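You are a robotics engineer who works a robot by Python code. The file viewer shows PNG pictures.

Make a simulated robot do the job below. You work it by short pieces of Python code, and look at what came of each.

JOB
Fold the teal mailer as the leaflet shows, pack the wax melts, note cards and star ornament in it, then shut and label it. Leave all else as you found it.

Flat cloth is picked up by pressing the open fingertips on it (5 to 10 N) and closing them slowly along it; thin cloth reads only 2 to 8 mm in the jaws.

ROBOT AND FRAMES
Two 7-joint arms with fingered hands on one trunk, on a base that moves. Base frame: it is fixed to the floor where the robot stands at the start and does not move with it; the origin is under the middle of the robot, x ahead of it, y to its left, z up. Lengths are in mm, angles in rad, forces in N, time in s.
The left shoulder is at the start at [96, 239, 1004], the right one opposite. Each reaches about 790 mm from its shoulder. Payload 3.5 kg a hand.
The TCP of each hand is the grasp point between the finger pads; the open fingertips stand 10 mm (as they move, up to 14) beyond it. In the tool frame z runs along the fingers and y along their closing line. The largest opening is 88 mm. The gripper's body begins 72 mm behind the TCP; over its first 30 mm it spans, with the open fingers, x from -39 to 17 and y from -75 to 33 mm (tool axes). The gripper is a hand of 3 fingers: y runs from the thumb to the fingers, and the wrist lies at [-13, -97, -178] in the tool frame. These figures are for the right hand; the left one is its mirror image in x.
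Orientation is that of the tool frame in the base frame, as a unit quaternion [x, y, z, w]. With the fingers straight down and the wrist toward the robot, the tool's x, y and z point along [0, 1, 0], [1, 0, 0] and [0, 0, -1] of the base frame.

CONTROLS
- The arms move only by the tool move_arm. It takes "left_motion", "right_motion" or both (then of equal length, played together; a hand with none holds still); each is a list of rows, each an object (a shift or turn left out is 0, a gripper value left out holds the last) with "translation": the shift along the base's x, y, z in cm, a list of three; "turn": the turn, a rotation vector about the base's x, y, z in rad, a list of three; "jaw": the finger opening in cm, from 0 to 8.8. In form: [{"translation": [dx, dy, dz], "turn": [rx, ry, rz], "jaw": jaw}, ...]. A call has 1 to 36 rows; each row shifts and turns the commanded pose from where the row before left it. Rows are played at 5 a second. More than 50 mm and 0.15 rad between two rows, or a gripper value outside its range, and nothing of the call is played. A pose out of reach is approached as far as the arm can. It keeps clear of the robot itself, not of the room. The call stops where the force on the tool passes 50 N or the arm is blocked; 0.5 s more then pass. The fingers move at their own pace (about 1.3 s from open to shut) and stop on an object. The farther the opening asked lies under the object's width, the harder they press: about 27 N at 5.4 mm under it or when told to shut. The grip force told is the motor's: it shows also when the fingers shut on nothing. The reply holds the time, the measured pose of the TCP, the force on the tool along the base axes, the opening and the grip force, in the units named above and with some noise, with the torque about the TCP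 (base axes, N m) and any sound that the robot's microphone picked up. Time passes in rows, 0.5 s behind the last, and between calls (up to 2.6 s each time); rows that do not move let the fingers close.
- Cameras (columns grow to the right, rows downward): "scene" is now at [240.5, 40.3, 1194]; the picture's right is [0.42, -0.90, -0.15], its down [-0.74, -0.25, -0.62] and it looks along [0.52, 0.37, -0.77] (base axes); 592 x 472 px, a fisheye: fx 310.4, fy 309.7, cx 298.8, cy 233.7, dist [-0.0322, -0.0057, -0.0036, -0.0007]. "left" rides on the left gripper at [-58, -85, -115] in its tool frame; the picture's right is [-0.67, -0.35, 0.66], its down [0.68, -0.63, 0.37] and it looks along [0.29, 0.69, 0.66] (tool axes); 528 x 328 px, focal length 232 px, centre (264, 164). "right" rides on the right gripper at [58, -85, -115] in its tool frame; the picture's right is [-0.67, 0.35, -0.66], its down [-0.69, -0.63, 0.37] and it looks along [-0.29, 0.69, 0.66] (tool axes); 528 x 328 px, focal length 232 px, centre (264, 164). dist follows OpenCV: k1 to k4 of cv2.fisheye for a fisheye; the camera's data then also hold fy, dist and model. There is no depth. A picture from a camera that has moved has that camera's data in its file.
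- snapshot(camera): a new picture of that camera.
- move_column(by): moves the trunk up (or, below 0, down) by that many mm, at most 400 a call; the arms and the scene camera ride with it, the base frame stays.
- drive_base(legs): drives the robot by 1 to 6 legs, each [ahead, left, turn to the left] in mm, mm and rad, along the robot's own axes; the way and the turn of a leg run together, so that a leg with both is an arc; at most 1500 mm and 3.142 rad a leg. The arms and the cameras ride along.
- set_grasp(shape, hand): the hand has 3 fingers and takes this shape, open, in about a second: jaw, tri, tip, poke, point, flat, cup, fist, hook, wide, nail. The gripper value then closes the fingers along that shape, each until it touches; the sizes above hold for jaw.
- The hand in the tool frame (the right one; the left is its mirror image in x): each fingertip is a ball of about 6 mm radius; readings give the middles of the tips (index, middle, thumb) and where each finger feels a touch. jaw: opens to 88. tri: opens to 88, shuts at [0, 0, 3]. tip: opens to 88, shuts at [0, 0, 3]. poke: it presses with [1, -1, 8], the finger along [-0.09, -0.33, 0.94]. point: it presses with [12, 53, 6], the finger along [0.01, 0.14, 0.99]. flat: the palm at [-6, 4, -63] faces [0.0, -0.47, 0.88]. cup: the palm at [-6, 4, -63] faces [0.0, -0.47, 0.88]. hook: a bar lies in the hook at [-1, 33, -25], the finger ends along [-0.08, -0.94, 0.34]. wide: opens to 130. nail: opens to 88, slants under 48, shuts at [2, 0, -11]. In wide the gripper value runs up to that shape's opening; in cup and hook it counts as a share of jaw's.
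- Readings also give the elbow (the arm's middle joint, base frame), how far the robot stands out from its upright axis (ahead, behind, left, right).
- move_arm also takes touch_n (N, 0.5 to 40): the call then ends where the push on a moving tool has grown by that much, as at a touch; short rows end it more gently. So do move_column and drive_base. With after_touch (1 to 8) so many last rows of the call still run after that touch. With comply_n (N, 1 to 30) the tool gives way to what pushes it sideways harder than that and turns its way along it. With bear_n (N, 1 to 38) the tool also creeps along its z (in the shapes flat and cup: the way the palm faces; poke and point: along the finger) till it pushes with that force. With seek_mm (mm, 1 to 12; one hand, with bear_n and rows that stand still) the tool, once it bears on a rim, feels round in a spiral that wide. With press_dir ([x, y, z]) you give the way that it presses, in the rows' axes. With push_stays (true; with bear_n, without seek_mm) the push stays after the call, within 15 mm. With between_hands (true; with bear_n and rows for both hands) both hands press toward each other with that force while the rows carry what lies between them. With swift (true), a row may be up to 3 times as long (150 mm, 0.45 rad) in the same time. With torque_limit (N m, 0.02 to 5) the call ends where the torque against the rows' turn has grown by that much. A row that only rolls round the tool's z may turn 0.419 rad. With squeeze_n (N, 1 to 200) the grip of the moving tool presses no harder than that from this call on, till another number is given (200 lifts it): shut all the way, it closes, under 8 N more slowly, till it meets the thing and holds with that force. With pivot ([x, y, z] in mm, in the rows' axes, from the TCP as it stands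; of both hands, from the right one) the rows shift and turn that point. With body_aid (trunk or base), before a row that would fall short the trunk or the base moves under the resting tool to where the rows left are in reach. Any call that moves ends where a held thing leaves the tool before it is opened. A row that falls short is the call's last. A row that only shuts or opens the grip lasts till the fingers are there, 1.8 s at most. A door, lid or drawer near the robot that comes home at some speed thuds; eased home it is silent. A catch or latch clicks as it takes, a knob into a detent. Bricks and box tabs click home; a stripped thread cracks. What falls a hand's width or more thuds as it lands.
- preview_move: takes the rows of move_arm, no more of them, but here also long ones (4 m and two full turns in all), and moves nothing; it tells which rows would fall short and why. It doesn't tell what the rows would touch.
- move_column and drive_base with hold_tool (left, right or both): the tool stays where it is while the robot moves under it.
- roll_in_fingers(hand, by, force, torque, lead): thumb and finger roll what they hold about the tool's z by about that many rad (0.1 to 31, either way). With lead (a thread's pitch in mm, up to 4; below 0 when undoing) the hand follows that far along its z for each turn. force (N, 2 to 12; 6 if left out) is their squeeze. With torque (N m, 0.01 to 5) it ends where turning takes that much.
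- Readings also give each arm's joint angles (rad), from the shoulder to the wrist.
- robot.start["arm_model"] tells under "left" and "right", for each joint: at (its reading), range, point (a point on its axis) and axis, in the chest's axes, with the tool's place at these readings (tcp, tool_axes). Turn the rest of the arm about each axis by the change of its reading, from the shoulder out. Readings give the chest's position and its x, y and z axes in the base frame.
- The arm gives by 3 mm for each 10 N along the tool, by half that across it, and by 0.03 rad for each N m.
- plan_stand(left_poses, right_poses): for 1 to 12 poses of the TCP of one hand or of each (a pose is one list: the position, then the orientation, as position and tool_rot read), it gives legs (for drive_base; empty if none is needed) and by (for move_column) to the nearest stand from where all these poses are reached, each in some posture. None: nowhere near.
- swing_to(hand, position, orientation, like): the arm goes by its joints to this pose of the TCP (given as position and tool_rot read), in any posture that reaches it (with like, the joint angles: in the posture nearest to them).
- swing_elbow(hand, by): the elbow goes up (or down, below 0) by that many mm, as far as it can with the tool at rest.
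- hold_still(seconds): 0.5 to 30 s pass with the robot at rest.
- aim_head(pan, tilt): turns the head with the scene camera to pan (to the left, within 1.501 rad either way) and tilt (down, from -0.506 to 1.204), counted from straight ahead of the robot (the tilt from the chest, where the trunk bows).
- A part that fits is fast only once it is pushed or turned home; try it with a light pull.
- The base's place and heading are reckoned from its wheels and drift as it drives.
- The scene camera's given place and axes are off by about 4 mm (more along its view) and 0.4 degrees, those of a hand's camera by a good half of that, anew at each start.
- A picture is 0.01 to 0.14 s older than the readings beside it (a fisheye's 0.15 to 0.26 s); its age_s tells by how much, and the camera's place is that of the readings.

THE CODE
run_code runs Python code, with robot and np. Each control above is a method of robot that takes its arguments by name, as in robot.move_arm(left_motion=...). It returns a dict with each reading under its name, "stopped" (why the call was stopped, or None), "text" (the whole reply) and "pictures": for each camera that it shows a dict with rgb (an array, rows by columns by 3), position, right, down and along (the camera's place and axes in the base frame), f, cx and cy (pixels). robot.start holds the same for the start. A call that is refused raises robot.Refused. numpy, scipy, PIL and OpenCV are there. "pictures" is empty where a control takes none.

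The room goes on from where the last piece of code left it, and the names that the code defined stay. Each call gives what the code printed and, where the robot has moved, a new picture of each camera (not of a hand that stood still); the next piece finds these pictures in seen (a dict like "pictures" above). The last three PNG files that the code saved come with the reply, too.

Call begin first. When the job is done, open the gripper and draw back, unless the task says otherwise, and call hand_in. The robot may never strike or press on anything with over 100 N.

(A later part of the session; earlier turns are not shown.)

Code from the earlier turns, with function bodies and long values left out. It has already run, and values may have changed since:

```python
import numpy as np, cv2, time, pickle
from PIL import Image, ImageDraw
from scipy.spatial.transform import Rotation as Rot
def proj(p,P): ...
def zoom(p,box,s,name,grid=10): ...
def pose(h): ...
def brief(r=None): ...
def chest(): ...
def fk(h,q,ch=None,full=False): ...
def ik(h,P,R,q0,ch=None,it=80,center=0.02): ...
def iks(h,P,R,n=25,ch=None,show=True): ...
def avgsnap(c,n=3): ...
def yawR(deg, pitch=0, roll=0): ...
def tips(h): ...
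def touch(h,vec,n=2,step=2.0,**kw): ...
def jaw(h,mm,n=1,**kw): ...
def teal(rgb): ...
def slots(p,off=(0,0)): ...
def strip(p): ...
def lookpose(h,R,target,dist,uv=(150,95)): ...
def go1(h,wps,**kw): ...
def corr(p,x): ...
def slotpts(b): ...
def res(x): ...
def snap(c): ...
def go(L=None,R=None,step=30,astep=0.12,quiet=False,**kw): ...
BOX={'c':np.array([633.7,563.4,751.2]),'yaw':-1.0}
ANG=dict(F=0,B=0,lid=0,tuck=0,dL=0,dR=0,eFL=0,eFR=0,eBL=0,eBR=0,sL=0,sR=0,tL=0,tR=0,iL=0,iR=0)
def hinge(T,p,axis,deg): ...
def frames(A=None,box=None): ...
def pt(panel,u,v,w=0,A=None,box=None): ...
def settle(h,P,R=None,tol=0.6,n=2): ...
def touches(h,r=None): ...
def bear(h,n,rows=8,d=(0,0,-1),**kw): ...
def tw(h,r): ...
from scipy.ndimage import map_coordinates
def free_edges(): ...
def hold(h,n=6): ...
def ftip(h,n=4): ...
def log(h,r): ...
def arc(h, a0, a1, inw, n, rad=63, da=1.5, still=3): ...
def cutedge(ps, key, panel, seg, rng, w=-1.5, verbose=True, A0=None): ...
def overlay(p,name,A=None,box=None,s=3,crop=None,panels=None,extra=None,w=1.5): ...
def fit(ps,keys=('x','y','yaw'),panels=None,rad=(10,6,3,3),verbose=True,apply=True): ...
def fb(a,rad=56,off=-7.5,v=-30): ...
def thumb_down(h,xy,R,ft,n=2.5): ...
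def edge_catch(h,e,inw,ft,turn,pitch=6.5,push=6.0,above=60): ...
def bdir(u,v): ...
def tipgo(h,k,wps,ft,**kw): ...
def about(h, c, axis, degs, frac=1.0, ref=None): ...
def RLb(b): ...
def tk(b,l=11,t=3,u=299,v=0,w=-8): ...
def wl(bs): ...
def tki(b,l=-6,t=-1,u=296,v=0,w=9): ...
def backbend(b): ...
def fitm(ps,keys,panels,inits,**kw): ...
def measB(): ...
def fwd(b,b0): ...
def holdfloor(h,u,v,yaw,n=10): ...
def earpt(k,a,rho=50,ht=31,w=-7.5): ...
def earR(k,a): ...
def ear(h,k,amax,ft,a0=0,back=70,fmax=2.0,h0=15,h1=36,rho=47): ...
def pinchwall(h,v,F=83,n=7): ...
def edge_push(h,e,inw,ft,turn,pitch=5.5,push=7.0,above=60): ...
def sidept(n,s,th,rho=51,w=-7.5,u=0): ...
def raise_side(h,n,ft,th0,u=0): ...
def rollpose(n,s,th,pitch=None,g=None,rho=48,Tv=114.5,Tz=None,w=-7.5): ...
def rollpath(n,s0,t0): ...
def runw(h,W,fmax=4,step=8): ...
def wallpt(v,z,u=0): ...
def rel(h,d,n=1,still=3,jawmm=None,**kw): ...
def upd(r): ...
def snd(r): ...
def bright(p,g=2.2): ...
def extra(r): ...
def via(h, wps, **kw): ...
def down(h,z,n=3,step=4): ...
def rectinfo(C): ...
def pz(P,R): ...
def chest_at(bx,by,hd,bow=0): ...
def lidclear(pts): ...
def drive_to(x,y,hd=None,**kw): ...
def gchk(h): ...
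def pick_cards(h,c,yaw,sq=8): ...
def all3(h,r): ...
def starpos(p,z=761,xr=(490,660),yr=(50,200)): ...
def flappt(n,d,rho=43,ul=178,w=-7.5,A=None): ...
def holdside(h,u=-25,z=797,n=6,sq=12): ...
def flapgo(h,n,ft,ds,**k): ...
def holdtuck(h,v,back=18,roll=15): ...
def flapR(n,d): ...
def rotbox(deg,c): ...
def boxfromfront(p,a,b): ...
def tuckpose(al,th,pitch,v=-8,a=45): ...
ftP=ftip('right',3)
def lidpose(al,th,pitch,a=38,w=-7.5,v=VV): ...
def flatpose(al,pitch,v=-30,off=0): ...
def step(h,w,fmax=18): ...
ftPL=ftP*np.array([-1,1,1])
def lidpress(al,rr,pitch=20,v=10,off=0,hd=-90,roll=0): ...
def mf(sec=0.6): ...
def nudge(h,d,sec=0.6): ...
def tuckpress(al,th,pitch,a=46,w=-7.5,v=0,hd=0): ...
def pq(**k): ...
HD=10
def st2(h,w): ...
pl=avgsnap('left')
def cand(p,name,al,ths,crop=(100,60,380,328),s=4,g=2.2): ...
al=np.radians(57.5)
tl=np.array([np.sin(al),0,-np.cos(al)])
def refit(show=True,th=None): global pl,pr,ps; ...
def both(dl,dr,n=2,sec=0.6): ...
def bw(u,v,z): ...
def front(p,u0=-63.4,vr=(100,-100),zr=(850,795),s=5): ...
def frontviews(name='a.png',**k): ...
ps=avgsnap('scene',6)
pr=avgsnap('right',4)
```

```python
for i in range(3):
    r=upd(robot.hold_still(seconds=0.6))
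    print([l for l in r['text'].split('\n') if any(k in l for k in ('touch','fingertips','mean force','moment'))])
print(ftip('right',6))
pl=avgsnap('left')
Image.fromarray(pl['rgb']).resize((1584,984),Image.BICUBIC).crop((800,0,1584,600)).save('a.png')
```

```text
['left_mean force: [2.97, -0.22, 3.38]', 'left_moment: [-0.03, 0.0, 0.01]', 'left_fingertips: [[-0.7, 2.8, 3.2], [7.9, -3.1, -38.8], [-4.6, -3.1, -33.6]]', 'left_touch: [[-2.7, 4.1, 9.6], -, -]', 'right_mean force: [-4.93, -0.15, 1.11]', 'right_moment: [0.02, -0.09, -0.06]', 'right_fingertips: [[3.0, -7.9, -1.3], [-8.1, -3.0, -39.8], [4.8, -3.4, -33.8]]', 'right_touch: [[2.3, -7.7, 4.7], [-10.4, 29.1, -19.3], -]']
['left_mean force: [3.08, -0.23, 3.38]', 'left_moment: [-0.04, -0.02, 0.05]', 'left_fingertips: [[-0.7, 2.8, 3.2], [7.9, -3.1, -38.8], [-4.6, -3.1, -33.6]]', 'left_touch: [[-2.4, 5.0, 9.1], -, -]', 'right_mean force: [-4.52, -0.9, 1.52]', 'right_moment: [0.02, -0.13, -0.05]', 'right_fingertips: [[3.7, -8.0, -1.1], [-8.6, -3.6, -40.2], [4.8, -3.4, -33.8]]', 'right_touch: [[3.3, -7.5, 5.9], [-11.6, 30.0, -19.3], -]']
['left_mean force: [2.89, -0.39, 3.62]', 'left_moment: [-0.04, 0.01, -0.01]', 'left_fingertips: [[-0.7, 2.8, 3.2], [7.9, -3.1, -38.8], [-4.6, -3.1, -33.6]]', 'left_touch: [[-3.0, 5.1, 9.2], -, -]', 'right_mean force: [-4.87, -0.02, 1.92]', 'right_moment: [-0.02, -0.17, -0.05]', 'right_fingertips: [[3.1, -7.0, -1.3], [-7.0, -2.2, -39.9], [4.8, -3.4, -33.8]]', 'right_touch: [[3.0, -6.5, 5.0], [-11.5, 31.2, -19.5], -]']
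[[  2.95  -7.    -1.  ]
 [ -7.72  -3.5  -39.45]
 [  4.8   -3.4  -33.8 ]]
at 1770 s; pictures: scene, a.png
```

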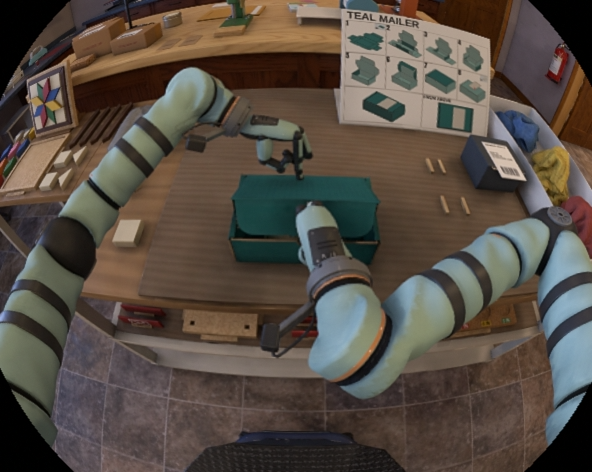

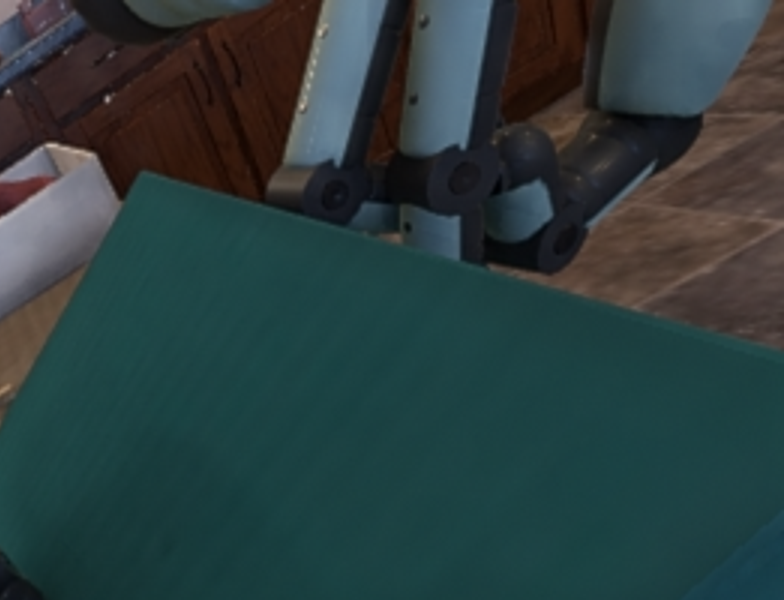

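```python
P,R=pose('right'); f=np.array([3,-7,-1.]); C=P+R.apply(f)
wps=[(C-yawR(HD,p).apply(f),yawR(HD,p)) for p in (46,52,58)]
print(pq(R=wps+[(wps[-1][0]+[0,0,-15],wps[-1][1]),(wps[-1][0]+[-25,0,-10],wps[-1][1])]))
def touches():
    r=upd(robot.hold_still(seconds=0.5)); print([l for l in r['text'].split('\n') if any(k in l for k in ('right_touch','right_fingertips','right_joint'))])
if 'every' in pq(R=wps):
    for w in wps:
        fl,fr,bad=st2('right',w); touches()
        if bad: break
def refit(show=True):
    global ps,pl,pr
    ps=avgsnap('scene',5); pl=avgsnap('left'); pr=avgsnap('right')
    fit([ps,pr],('x','y','yaw'),['F','sL','sR'])
    fit([ps,pl,pr],('lid',),['lid'])
    al=ANG['lid']+ANG['B']-90
    Rb=Rot.from_euler('z',-BOX['yaw'],degrees=True)
    loc=lambda P: (Rb.apply(P-BOX['c'])+[0,0,BOX['c'][2]]).round(1)
    P,R=pose('right'); f=loc(P+R.apply(ftip('right')[0])); K=loc(pt('tuck',257,0)); d=f-K
    thf=np.degrees(np.arctan2(-d[0],d[2])%(2*np.pi)+np.arcsin(6.8/np.hypot(d[0],d[2])))-al
    ANG['tuck']=thf
    print('al',round(al,1),'th(finger)',round(thf,1),'a',np.hypot(d[0],d[2]).round(1),'K',K,'tip',loc(pt('tuck',314,0)),'finger',f)
    if show: frontviews()
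refit()
```

```text
every row is in reach
right [569.5 547.4 839.7] FL [1.62 0.08 3.23] FR [-2.58 -0.74  0.49] Lp [672.2 556.  837.7]
['right_fingertips: [[2.9, -7.7, -0.9], [-6.8, -3.4, -40.2], [4.8, -3.4, -33.8]]', 'right_touch: [[-0.3, -6.3, 5.9], -, -]', 'right_joint angles: [1.581, 0.716, -1.492, 2.391, 0.639, -2.335, 2.55]']
right [567.4 545.4 838.6] FL [ 1.6  -0.39  3.09] FR [-1.68  0.48  0.42] Lp [674.3 555.9 836.6]
['right_fingertips: [[4.3, -7.8, -2.6], [-6.8, -3.4, -40.2], [4.8, -3.4, -33.8]]', 'right_touch: [[-0.7, -7.7, 3.8], -, -]', 'right_joint angles: [1.513, 0.695, -1.524, 2.372, 0.457, -2.36, 2.531]']
right [568.1 547.2 839.2] FL [ 1.01 -0.3   1.95] FR [-1.88  0.37  0.9 ] Lp [674.3 555.9 836.4]
['right_fingertips: [[1.8, -7.9, -2.2], [-6.8, -3.4, -40.2], [4.8, -3.4, -33.8]]', 'right_touch: [[-0.7, -8.1, 4.4], -, -]', 'right_joint angles: [1.471, 0.682, -1.555, 2.346, 0.293, -2.354, 2.506]']
fit {'x': 629.5, 'y': 545.5, 'yaw': -1.4} n [101, 38] med 0.73
fit {'lid': 62.4} n [58, 51, 4] med 0.5
al 61.4 th(finger) 98.9 a 47.1 K [-45.3   0.  874.7] tip [-64.5  -0.  821. ] finger [-67.4   1.5 833.1]
cam u,z -306.0 1171.744092265003 tan 1.467
cam u,z -213.9 828.4299032563216 tan 0.083
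at 1778 s; pictures: scene, right, a.png
```

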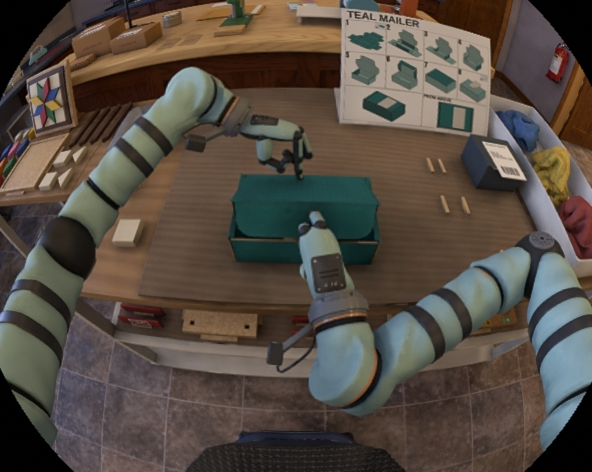

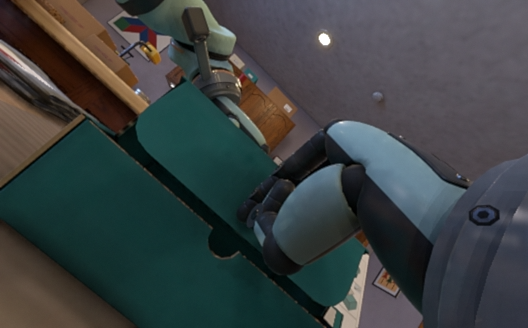

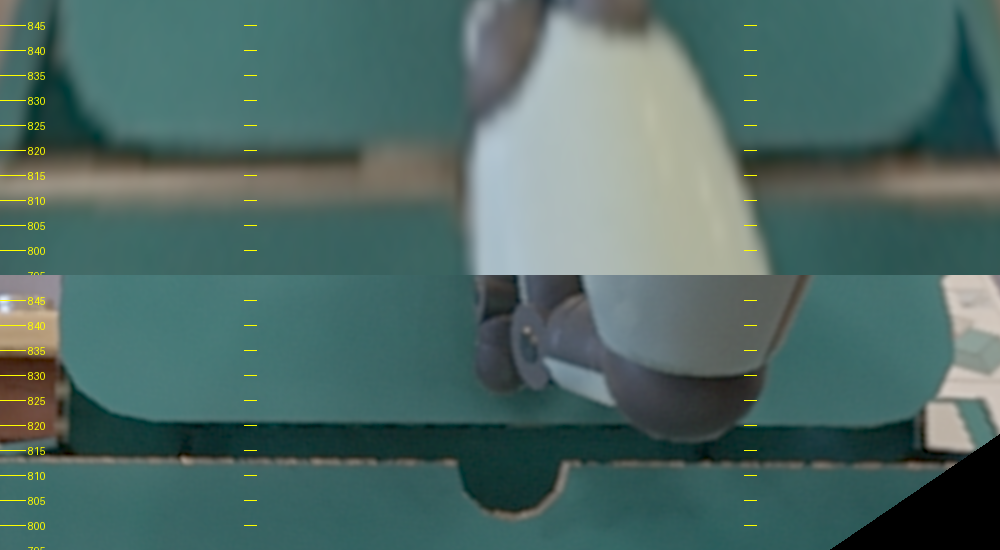

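```python
for i in range(2): nudge('right',[3,0,0])
touches()
refit()
```

```text
right [571.  545.1 838.3] FL [ 1.22 -0.12  2.53] FR [-1.81  0.14  0.29] []
right [573.7 544.6 839. ] FL [2.28 0.06 3.75] FR [-2.42  0.15  0.06] []
['right_fingertips: [[2.9, -7.7, -1.1], [-6.8, -3.4, -40.2], [4.8, -3.4, -33.8]]', 'right_touch: [[2.1, -7.3, 4.9], -, -]', 'right_joint angles: [1.484, 0.691, -1.559, 2.332, 0.288, -2.327, 2.506]']
fit {'x': 630.0, 'y': 545.6, 'yaw': -1.8} n [103, 44] med 1.0
fit {'lid': 61.0} n [62, 46, 7] med 0.5
al 60.0 th(finger) 105.6 a 48.1 K [-43.7   0.  877.5] tip [-57.9   0.  822.3] finger [-62.1  -0.7 833.1]
cam u,z -306.2 1171.744346936016 tan 1.465
cam u,z -206.6 827.8313671338391 tan 0.083
at 1784 s; pictures: scene, right, a.png
```

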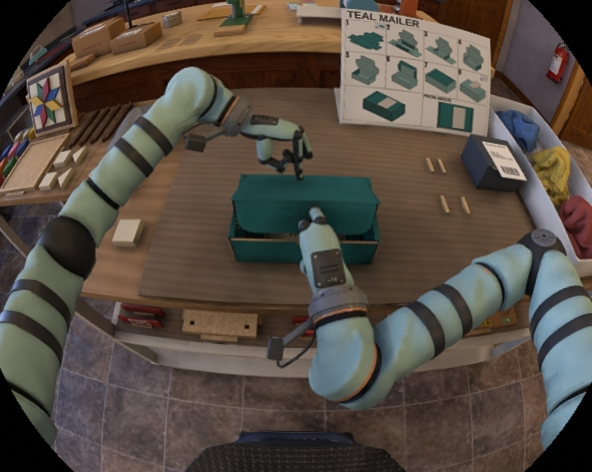

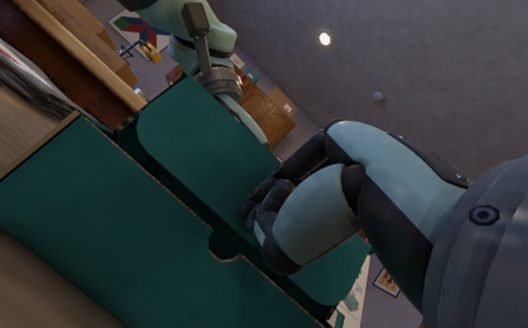

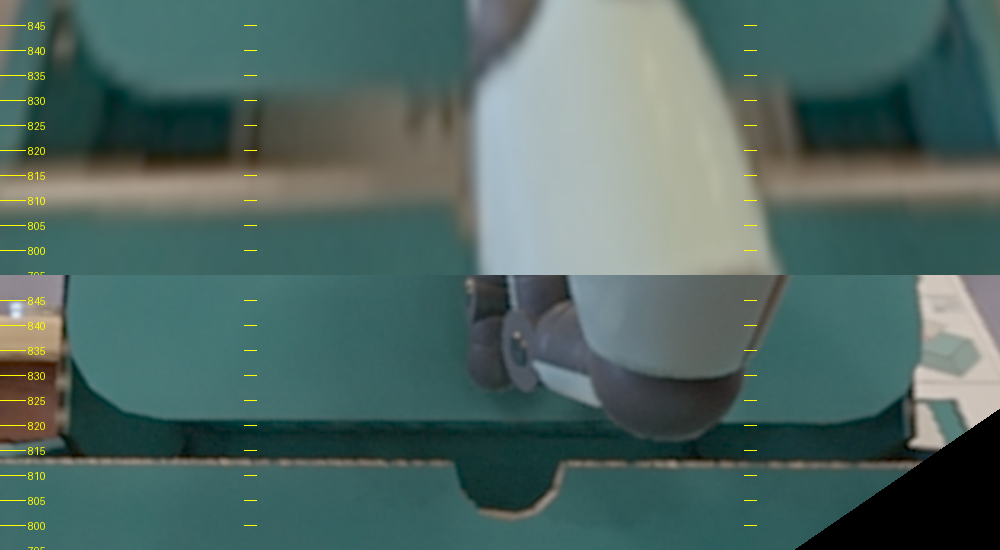

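```python
both([-1.3,0,-2.0],[-1.2,0,-5])
both([-1.3,0,-2.0],[-1.0,0,-5])
touches()
refit()
```

```text
L [673.  556.7 837.2] [4.14 0.18 4.2 ] R [573.3 545.5 833.2] [-2.35  0.13 -0.72] [] None
L [670.4 557.4 834.3] [ 3.07 -0.19  3.78] R [571.  546.8 828.5] [-2.24  0.04 -0.87] [] None
['right_fingertips: [[3.2, -7.9, -0.6], [-6.8, -3.4, -40.2], [4.8, -3.4, -33.8]]', 'right_touch: [[1.0, -8.3, 4.7], -, -]', 'right_joint angles: [1.466, 0.679, -1.571, 2.321, 0.265, -2.332, 2.51]']
fit {'x': 629.8, 'y': 546.0, 'yaw': -1.5} n [97, 39] med 0.95
fit {'lid': 67.0} n [52, 47, 5] med 0.5
al 66.0 th(finger) 103.8 a 45.3 K [-49.9  -0.  865.5] tip [-59.9  -0.  809.4] finger [-64.5   1.1 822.6]
cam u,z -304.9 1169.7411257194194 tan 1.465
cam u,z -211.0 819.0317260995743 tan 0.021
at 1789 s; pictures: scene, right, a.png
```

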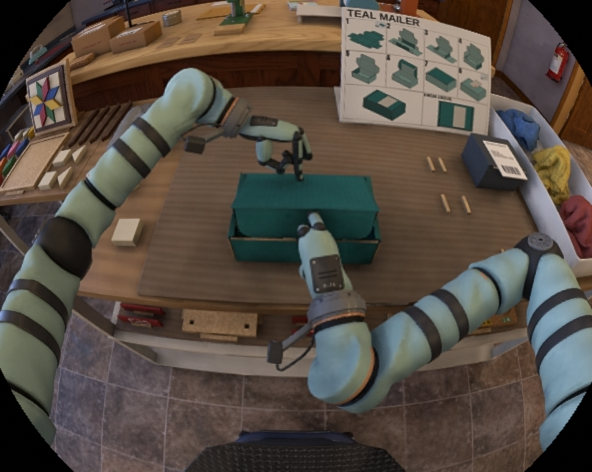

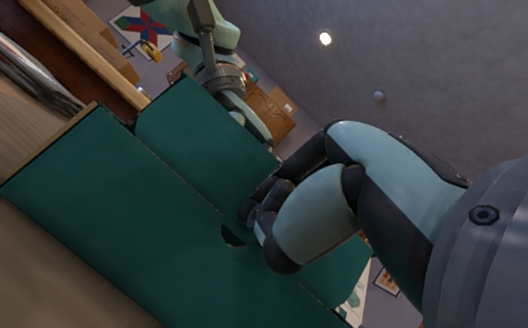

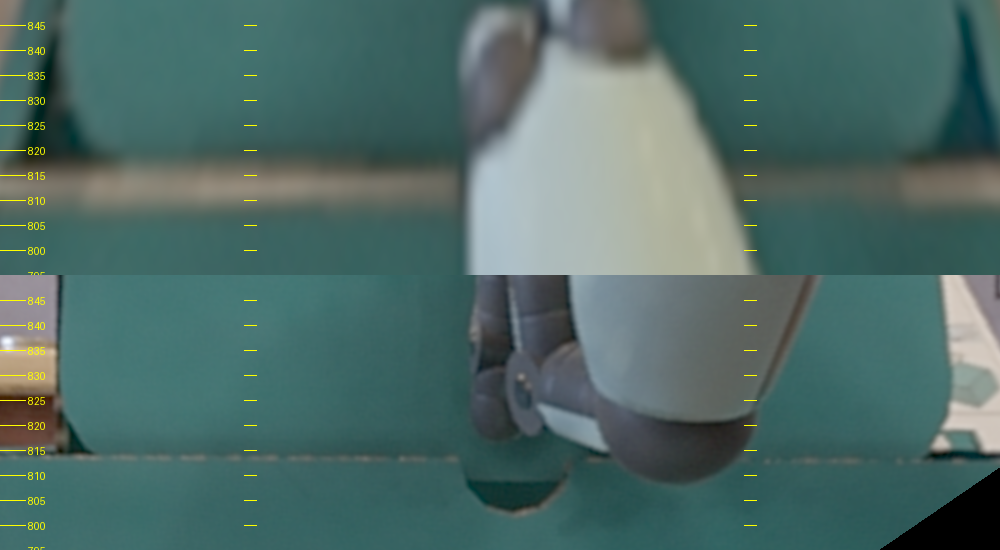

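```python
both([-1.0,0,-2.0],[-0.7,0,-3])
nudge('left',[-1,0,-2])
refit()
```

```text
L [671.1 557.2 831.5] [ 2.83 -0.21  5.67] R [571.7 547.1 826.9] [-2.14  0.71 -0.66] [] None
left [668.7 557.  830.7] FL [ 4.34 -0.39  5.18] FR [-2.64  0.18 -0.75] []
fit {'x': 628.9, 'y': 545.6, 'yaw': -0.6} n [84, 39] med 0.91
fit {'lid': 73.2} n [43, 46, 14] med 0.64
al 72.2 th(finger) 102.8 a 32.8 K [-54.8  -0.  852.7] tip [-59.8  -0.  795.9] finger [-64.4   4.  821.3]
cam u,z -304.0 1169.7408295899666 tan 1.47
cam u,z -209.5 815.3331196738376 tan -0.005
at 1794 s; pictures: scene, left, a.png
```

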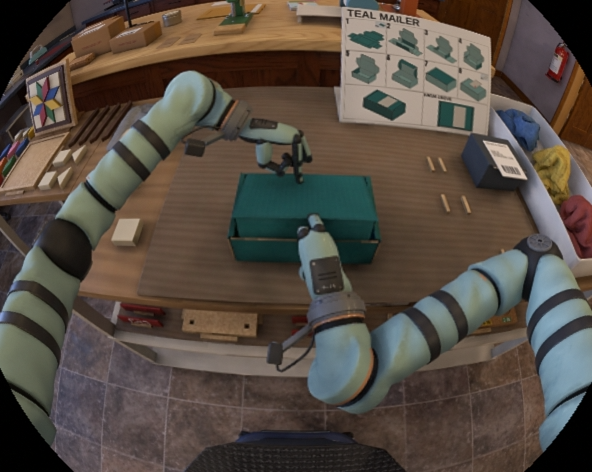

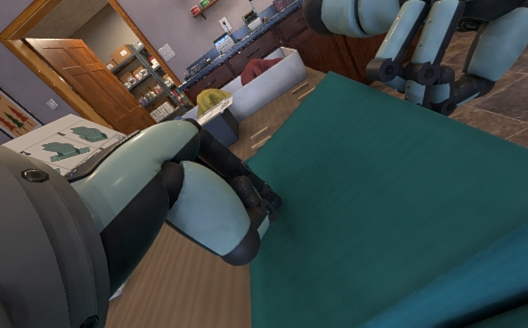

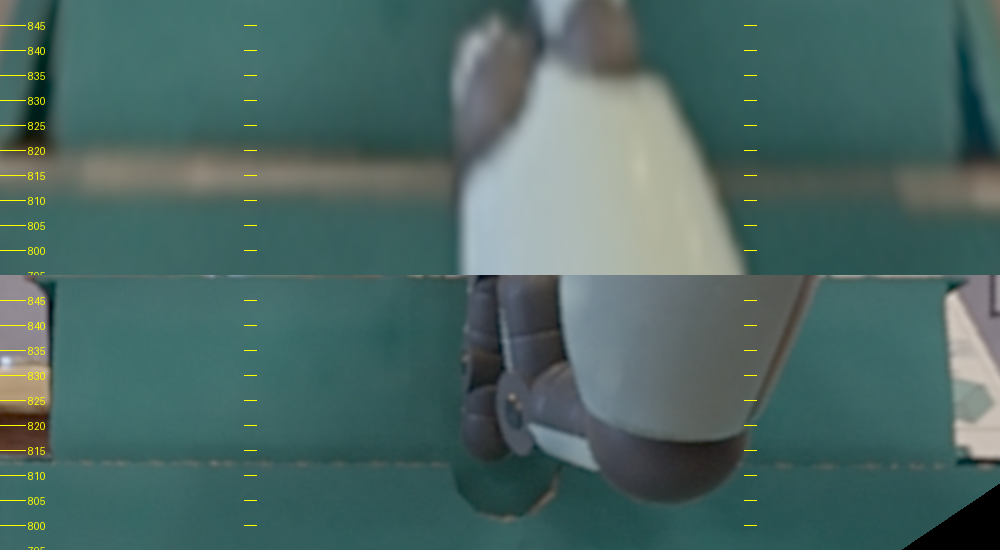

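```python
nudge('right',[-5,0,0]); nudge('right',[-8,0,2]); nudge('right',[-12,0,5])
P,R=pose('right')
wps=[(np.array([548,546,870.]),yawR(HD,40)),(np.array([586,546,885.]),yawR(HD,20))]
print(pq(R=wps+[(np.array([578,546,822.]),yawR(HD,20))]))
r=via('right',wps); brief(r)
print(mf()[:2], ftip('right'))
ps=avgsnap('scene',5); pl=avgsnap('left'); pr=avgsnap('right')
fit([ps,pr],('x','y','yaw'),['F','sL','sR']); fit([ps,pl,pr],('lid',),['lid'])
overlay(pr,'a.png',s=2,panels=['lid','F'])
```

```text
right [566.9 544.9 824.4] FL [ 2.61 -0.44  4.95] FR [-1.83  0.12 -0.7 ] []
right [557.9 546.4 829.9] FL [ 1.95 -0.07  4.73] FR [-0.02 -0.26  0.33] []
right [547.7 546.3 833. ] FL [ 1.37 -0.12  4.53] FR [-0.32  0.26 -0.33] []
every row is in reach
t=1799.8 stop=None
 L p=[669.9 557.6 830.1] z=[-0.25 -0.34 -0.91] y=[ 0.09 -0.94  0.33] F=[ 2.6 -0.3  5.1] gap=0.2 gf=0.0
 R p=[587.1 545.8 885.6] z=[ 0.33  0.06 -0.94] y=[0.93 0.16 0.34] F=[0.8 0.6 0.1] gap=0.2 gf=0.0
  | left_touch: [[-2.8, 3.4, 7.8], -, -]
  | right joints allow a turn about the tool's z of: [0.175, -5.76]
  | stops so far: 2, the hardest at 55 N
(array([1.59, 0.22, 4.3 ]), array([-0.09,  0.45, -0.02])) [[  1.9  -0.6   1.7]
 [ -6.8  -3.4 -40.2]
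 [  4.8  -3.4 -33.8]]
fit {'x': 632.3, 'y': 546.7, 'yaw': 0.3} n [58, 59] med 0.57
fit {'lid': 75.3} n [24, 20, 42] med 0.89
at 1802 s; pictures: scene, right, a.png
```

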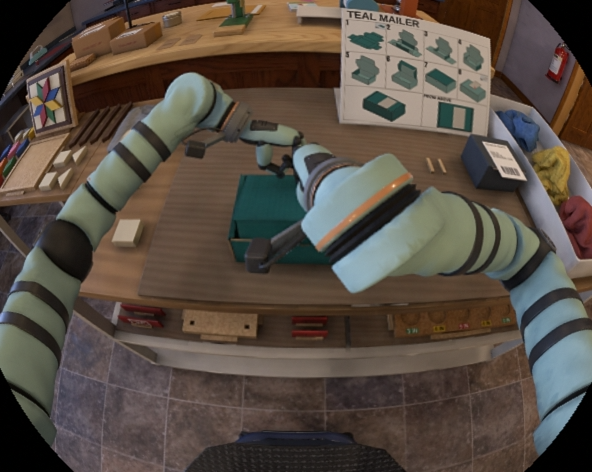

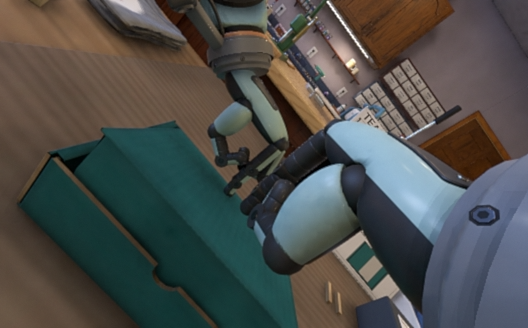

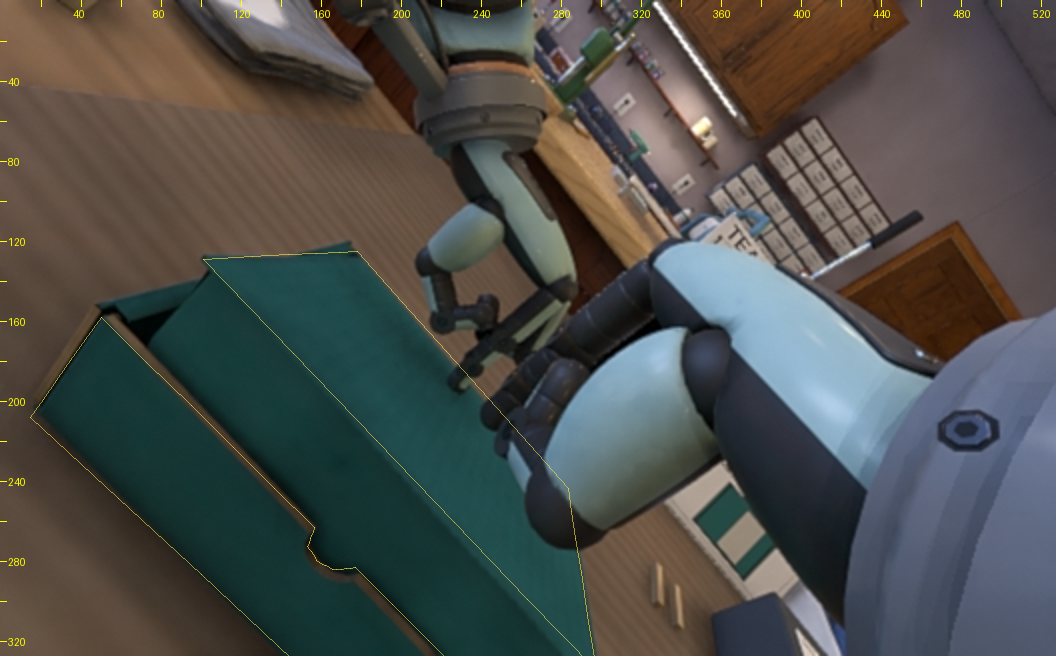

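```python
R=yawR(HD,20)
for z in (862,852,844,836,830,826,823):
    fl,fr,bad=st2('right',(np.array([582,546,z*1.]),R))
    if bad or np.linalg.norm(fr)>7: break
ps=avgsnap('scene',5); pl=avgsnap('left'); pr=avgsnap('right')
Image.fromarray(pr['rgb']).resize((1056,656),Image.BICUBIC).save('a.png')
Image.fromarray(pl['rgb']).resize((1056,656),Image.BICUBIC).save('b.png')
```

```text
right [580.9 544.9 861.7] FL [1.09 0.   4.33] FR [-0.01 -0.18  0.09] Lp [669.7 557.5 830.1]
right [582.6 546.  851.8] FL [ 0.87 -0.11  1.94] FR [0.64 0.28 1.09] Lp [667.7 557.8 829.1]
right [582.8 547.1 843.3] FL [-0.02  0.41  0.45] FR [ 0.33 -0.04  1.4 ] Lp [667.6 558.2 828.1]
right [580.6 544.5 837.6] FL [ 0.28  0.13 -0.08] FR [0.84 0.04 1.36] Lp [667.6 558.2 828. ]
right [583.  547.  829.7] FL [ 0.33 -0.18  0.19] FR [-0.54  0.26  1.42] Lp [667.6 558.2 828. ]
right [581.7 546.1 825.5] FL [-0.03  0.44  0.38] FR [0.42 0.06 2.2 ] Lp [667.6 558.2 827.9]
right [582.4 545.7 822.5] FL [-0.19 -0.33  0.15] FR [0.64 0.37 1.47] Lp [667.6 558.2 827.9]
at 1812 s; pictures: scene, right, a.png, b.png
```

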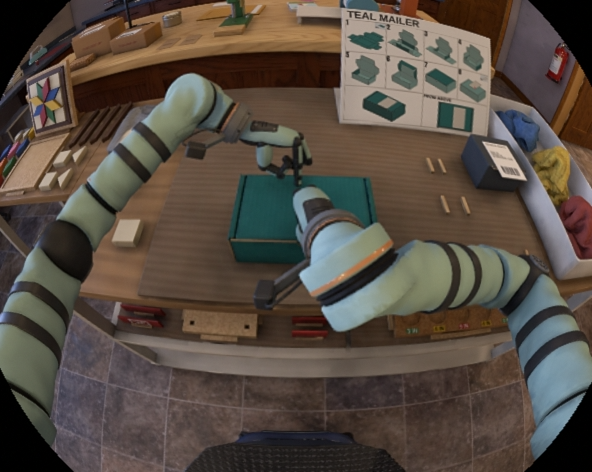

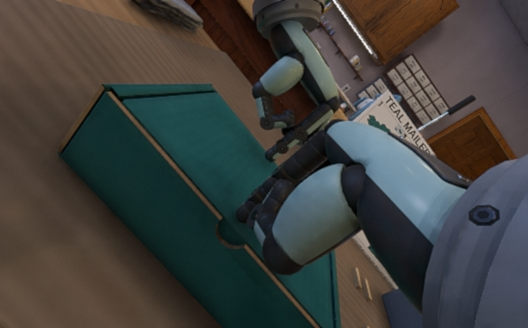

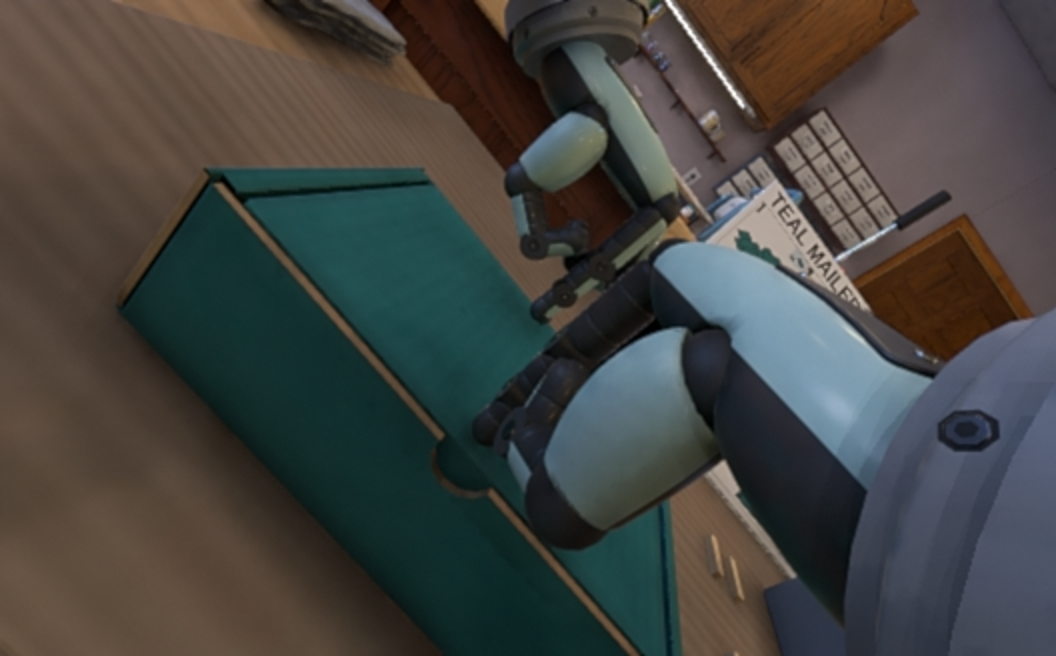

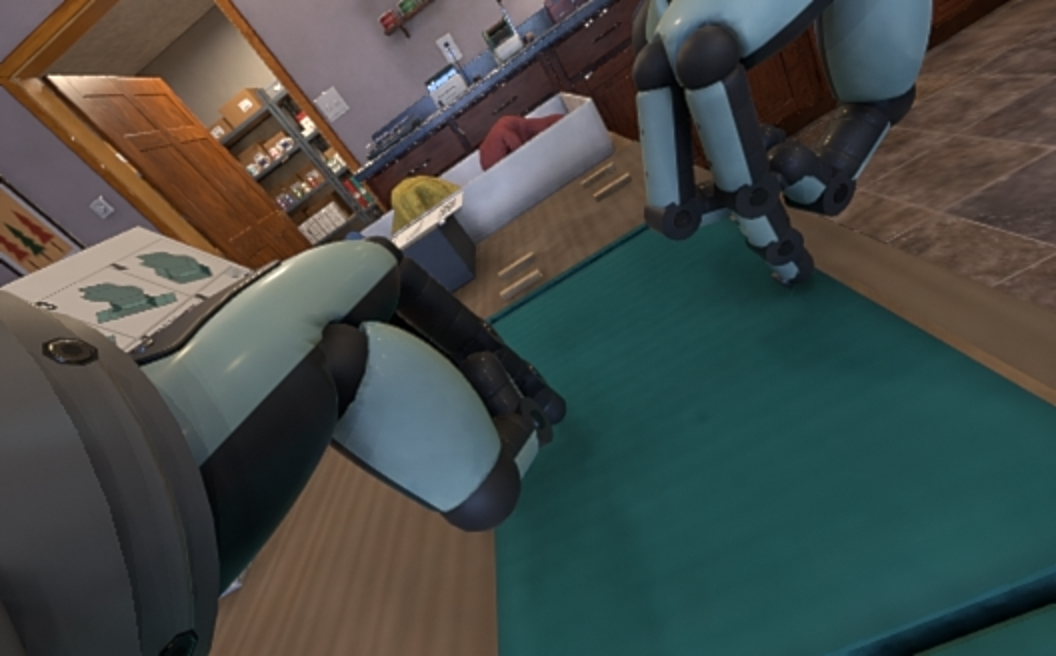

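```python
for i in range(4):
    fl,fr=nudge('right',[0,0,-1.5])
    if fr[2]>4: break
touches()
r=upd(robot.hold_still(seconds=2))
nudge('left',[3,0,15])
for i in range(4): nudge('right',[0,0,3])
nudge('right',[0,0,25])
ps=avgsnap('scene',5); pl=avgsnap('left'); pr=avgsnap('right')
Image.fromarray(pr['rgb']).resize((1056,656),Image.BICUBIC).save('a.png')
Image.fromarray(pl['rgb']).resize((1056,656),Image.BICUBIC).save('b.png')
```

```text
right [582.8 545.3 821.7] FL [-0.13 -0.03  0.03] FR [-0.23 -0.14  0.87] []
right [582.7 546.3 821.2] FL [-0.37  0.04  0.04] FR [-0.52 -0.05  0.64] []
right [580.5 546.2 819.8] FL [ 0.09 -0.18 -0.18] FR [-0.72  0.22  0.78] []
right [582.  547.2 819.3] FL [ 0.   -0.11 -0.12] FR [-0.24 -0.21  3.72] []
['right_fingertips: [[2.7, -3.7, 0.0], [-6.8, -3.4, -40.2], [4.8, -3.4, -33.8]]', 'right_touch: [[4.8, -1.8, 7.4], -, -]', 'right_joint angles: [1.304, 0.599, -0.941, 2.269, 1.023, -2.25, 2.056]']
left [671.7 557.4 842.9] FL [-0.02 -0.18 -0.11] FR [-0.49  0.73  2.58] []
right [582.7 546.8 820.6] FL [-0.21  0.22  0.07] FR [ 0.24  0.08 -0.06] []
right [582.1 545.2 823.3] FL [-0.01 -0.03 -0.37] FR [-0.28  0.14  0.2 ] []
right [579.7 545.6 826. ] FL [-0.07  0.13  0.14] FR [ 0.06 -0.13  0.06] []
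right [581.3 546.1 829.6] FL [0.09 0.14 0.01] FR [-0.03 -0.12 -0.32] []
right [582.7 546.3 854.8] FL [ 0.03 -0.24 -0.29] FR [0.21 0.36 0.01] []
at 1827 s; pictures: scene, right, left, a.png, b.png
```

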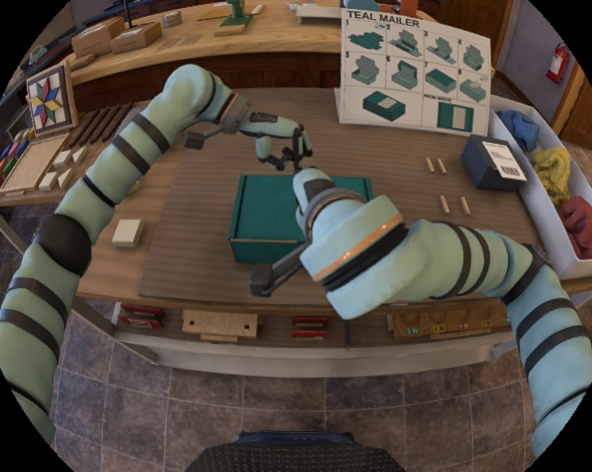

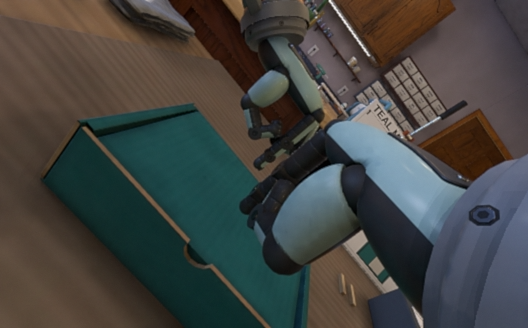

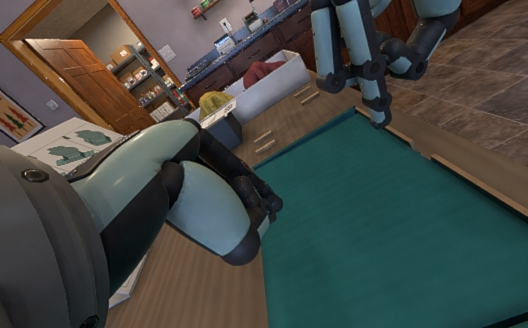

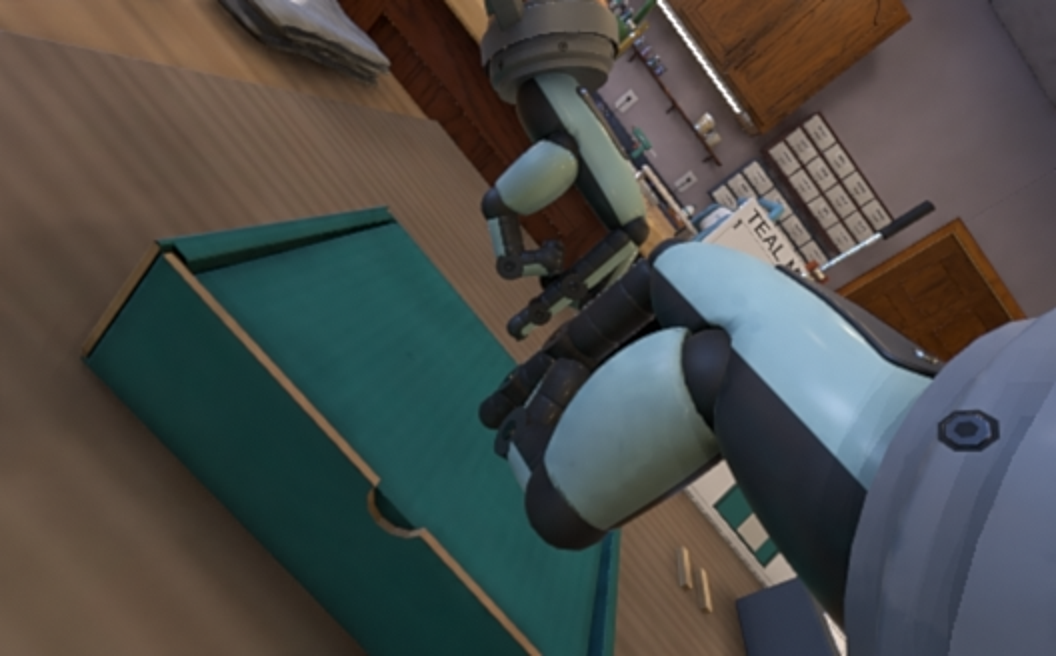

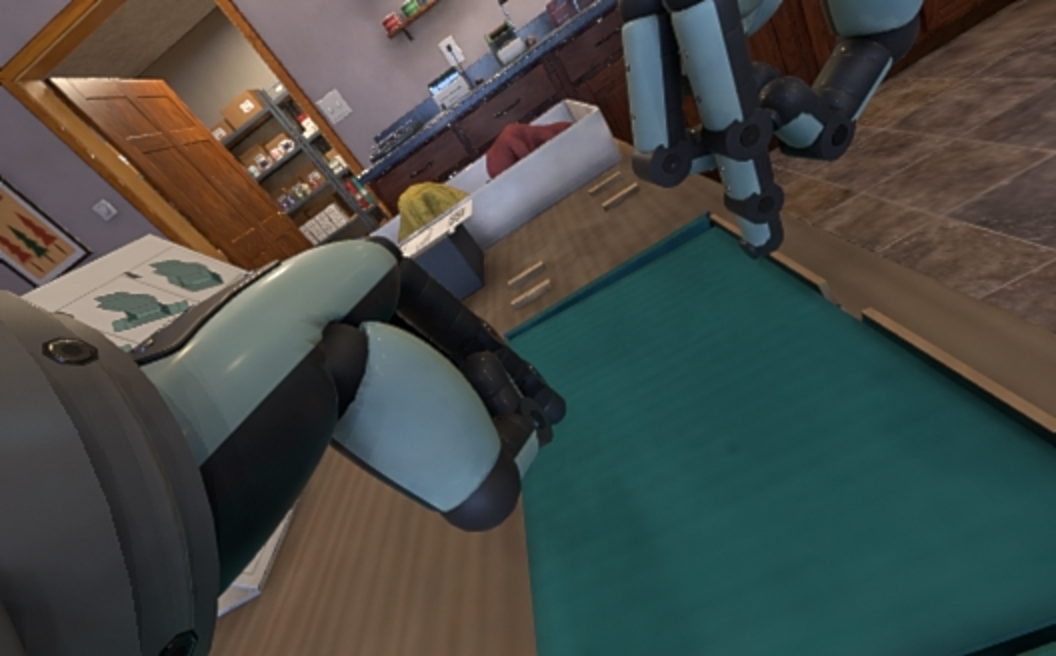

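```python
P,R=pose('left')
wl=[(P+[0,10,45],R),(np.array([600,790,900.]),yawR(-70,20))]
wr=[(np.array([585,500,900.]),yawR(HD+5,20)),(np.array([600,330,920.]),yawR(5,20))]
print(pq(L=wl)); print(pq(R=wr))
r=via('left',wl); r=via('right',wr); brief(r)
ps=avgsnap('scene',5)
zoom(ps,(320,0,592,240),4,'a.png',grid=20)
```

```text
every row is in reach
every row is in reach
t=1833.0 stop=None
 L p=[599.  790.4 900.6] z=[ 0.12 -0.33 -0.94] y=[ 0.32 -0.88  0.35] F=[0.  0.2 0.1] gap=0.2 gf=0.1
 R p=[598.7 330.4 919.6] z=[ 0.35  0.03 -0.94] y=[0.93 0.08 0.35] F=[1.  0.4 0.2] gap=0.2 gf=0.0
  | right joints allow a turn about the tool's z of: [0.698, -2.443]
  | stops so far: 2, the hardest at 55 N
at 1833 s; pictures: scene, right, left, a.png
```

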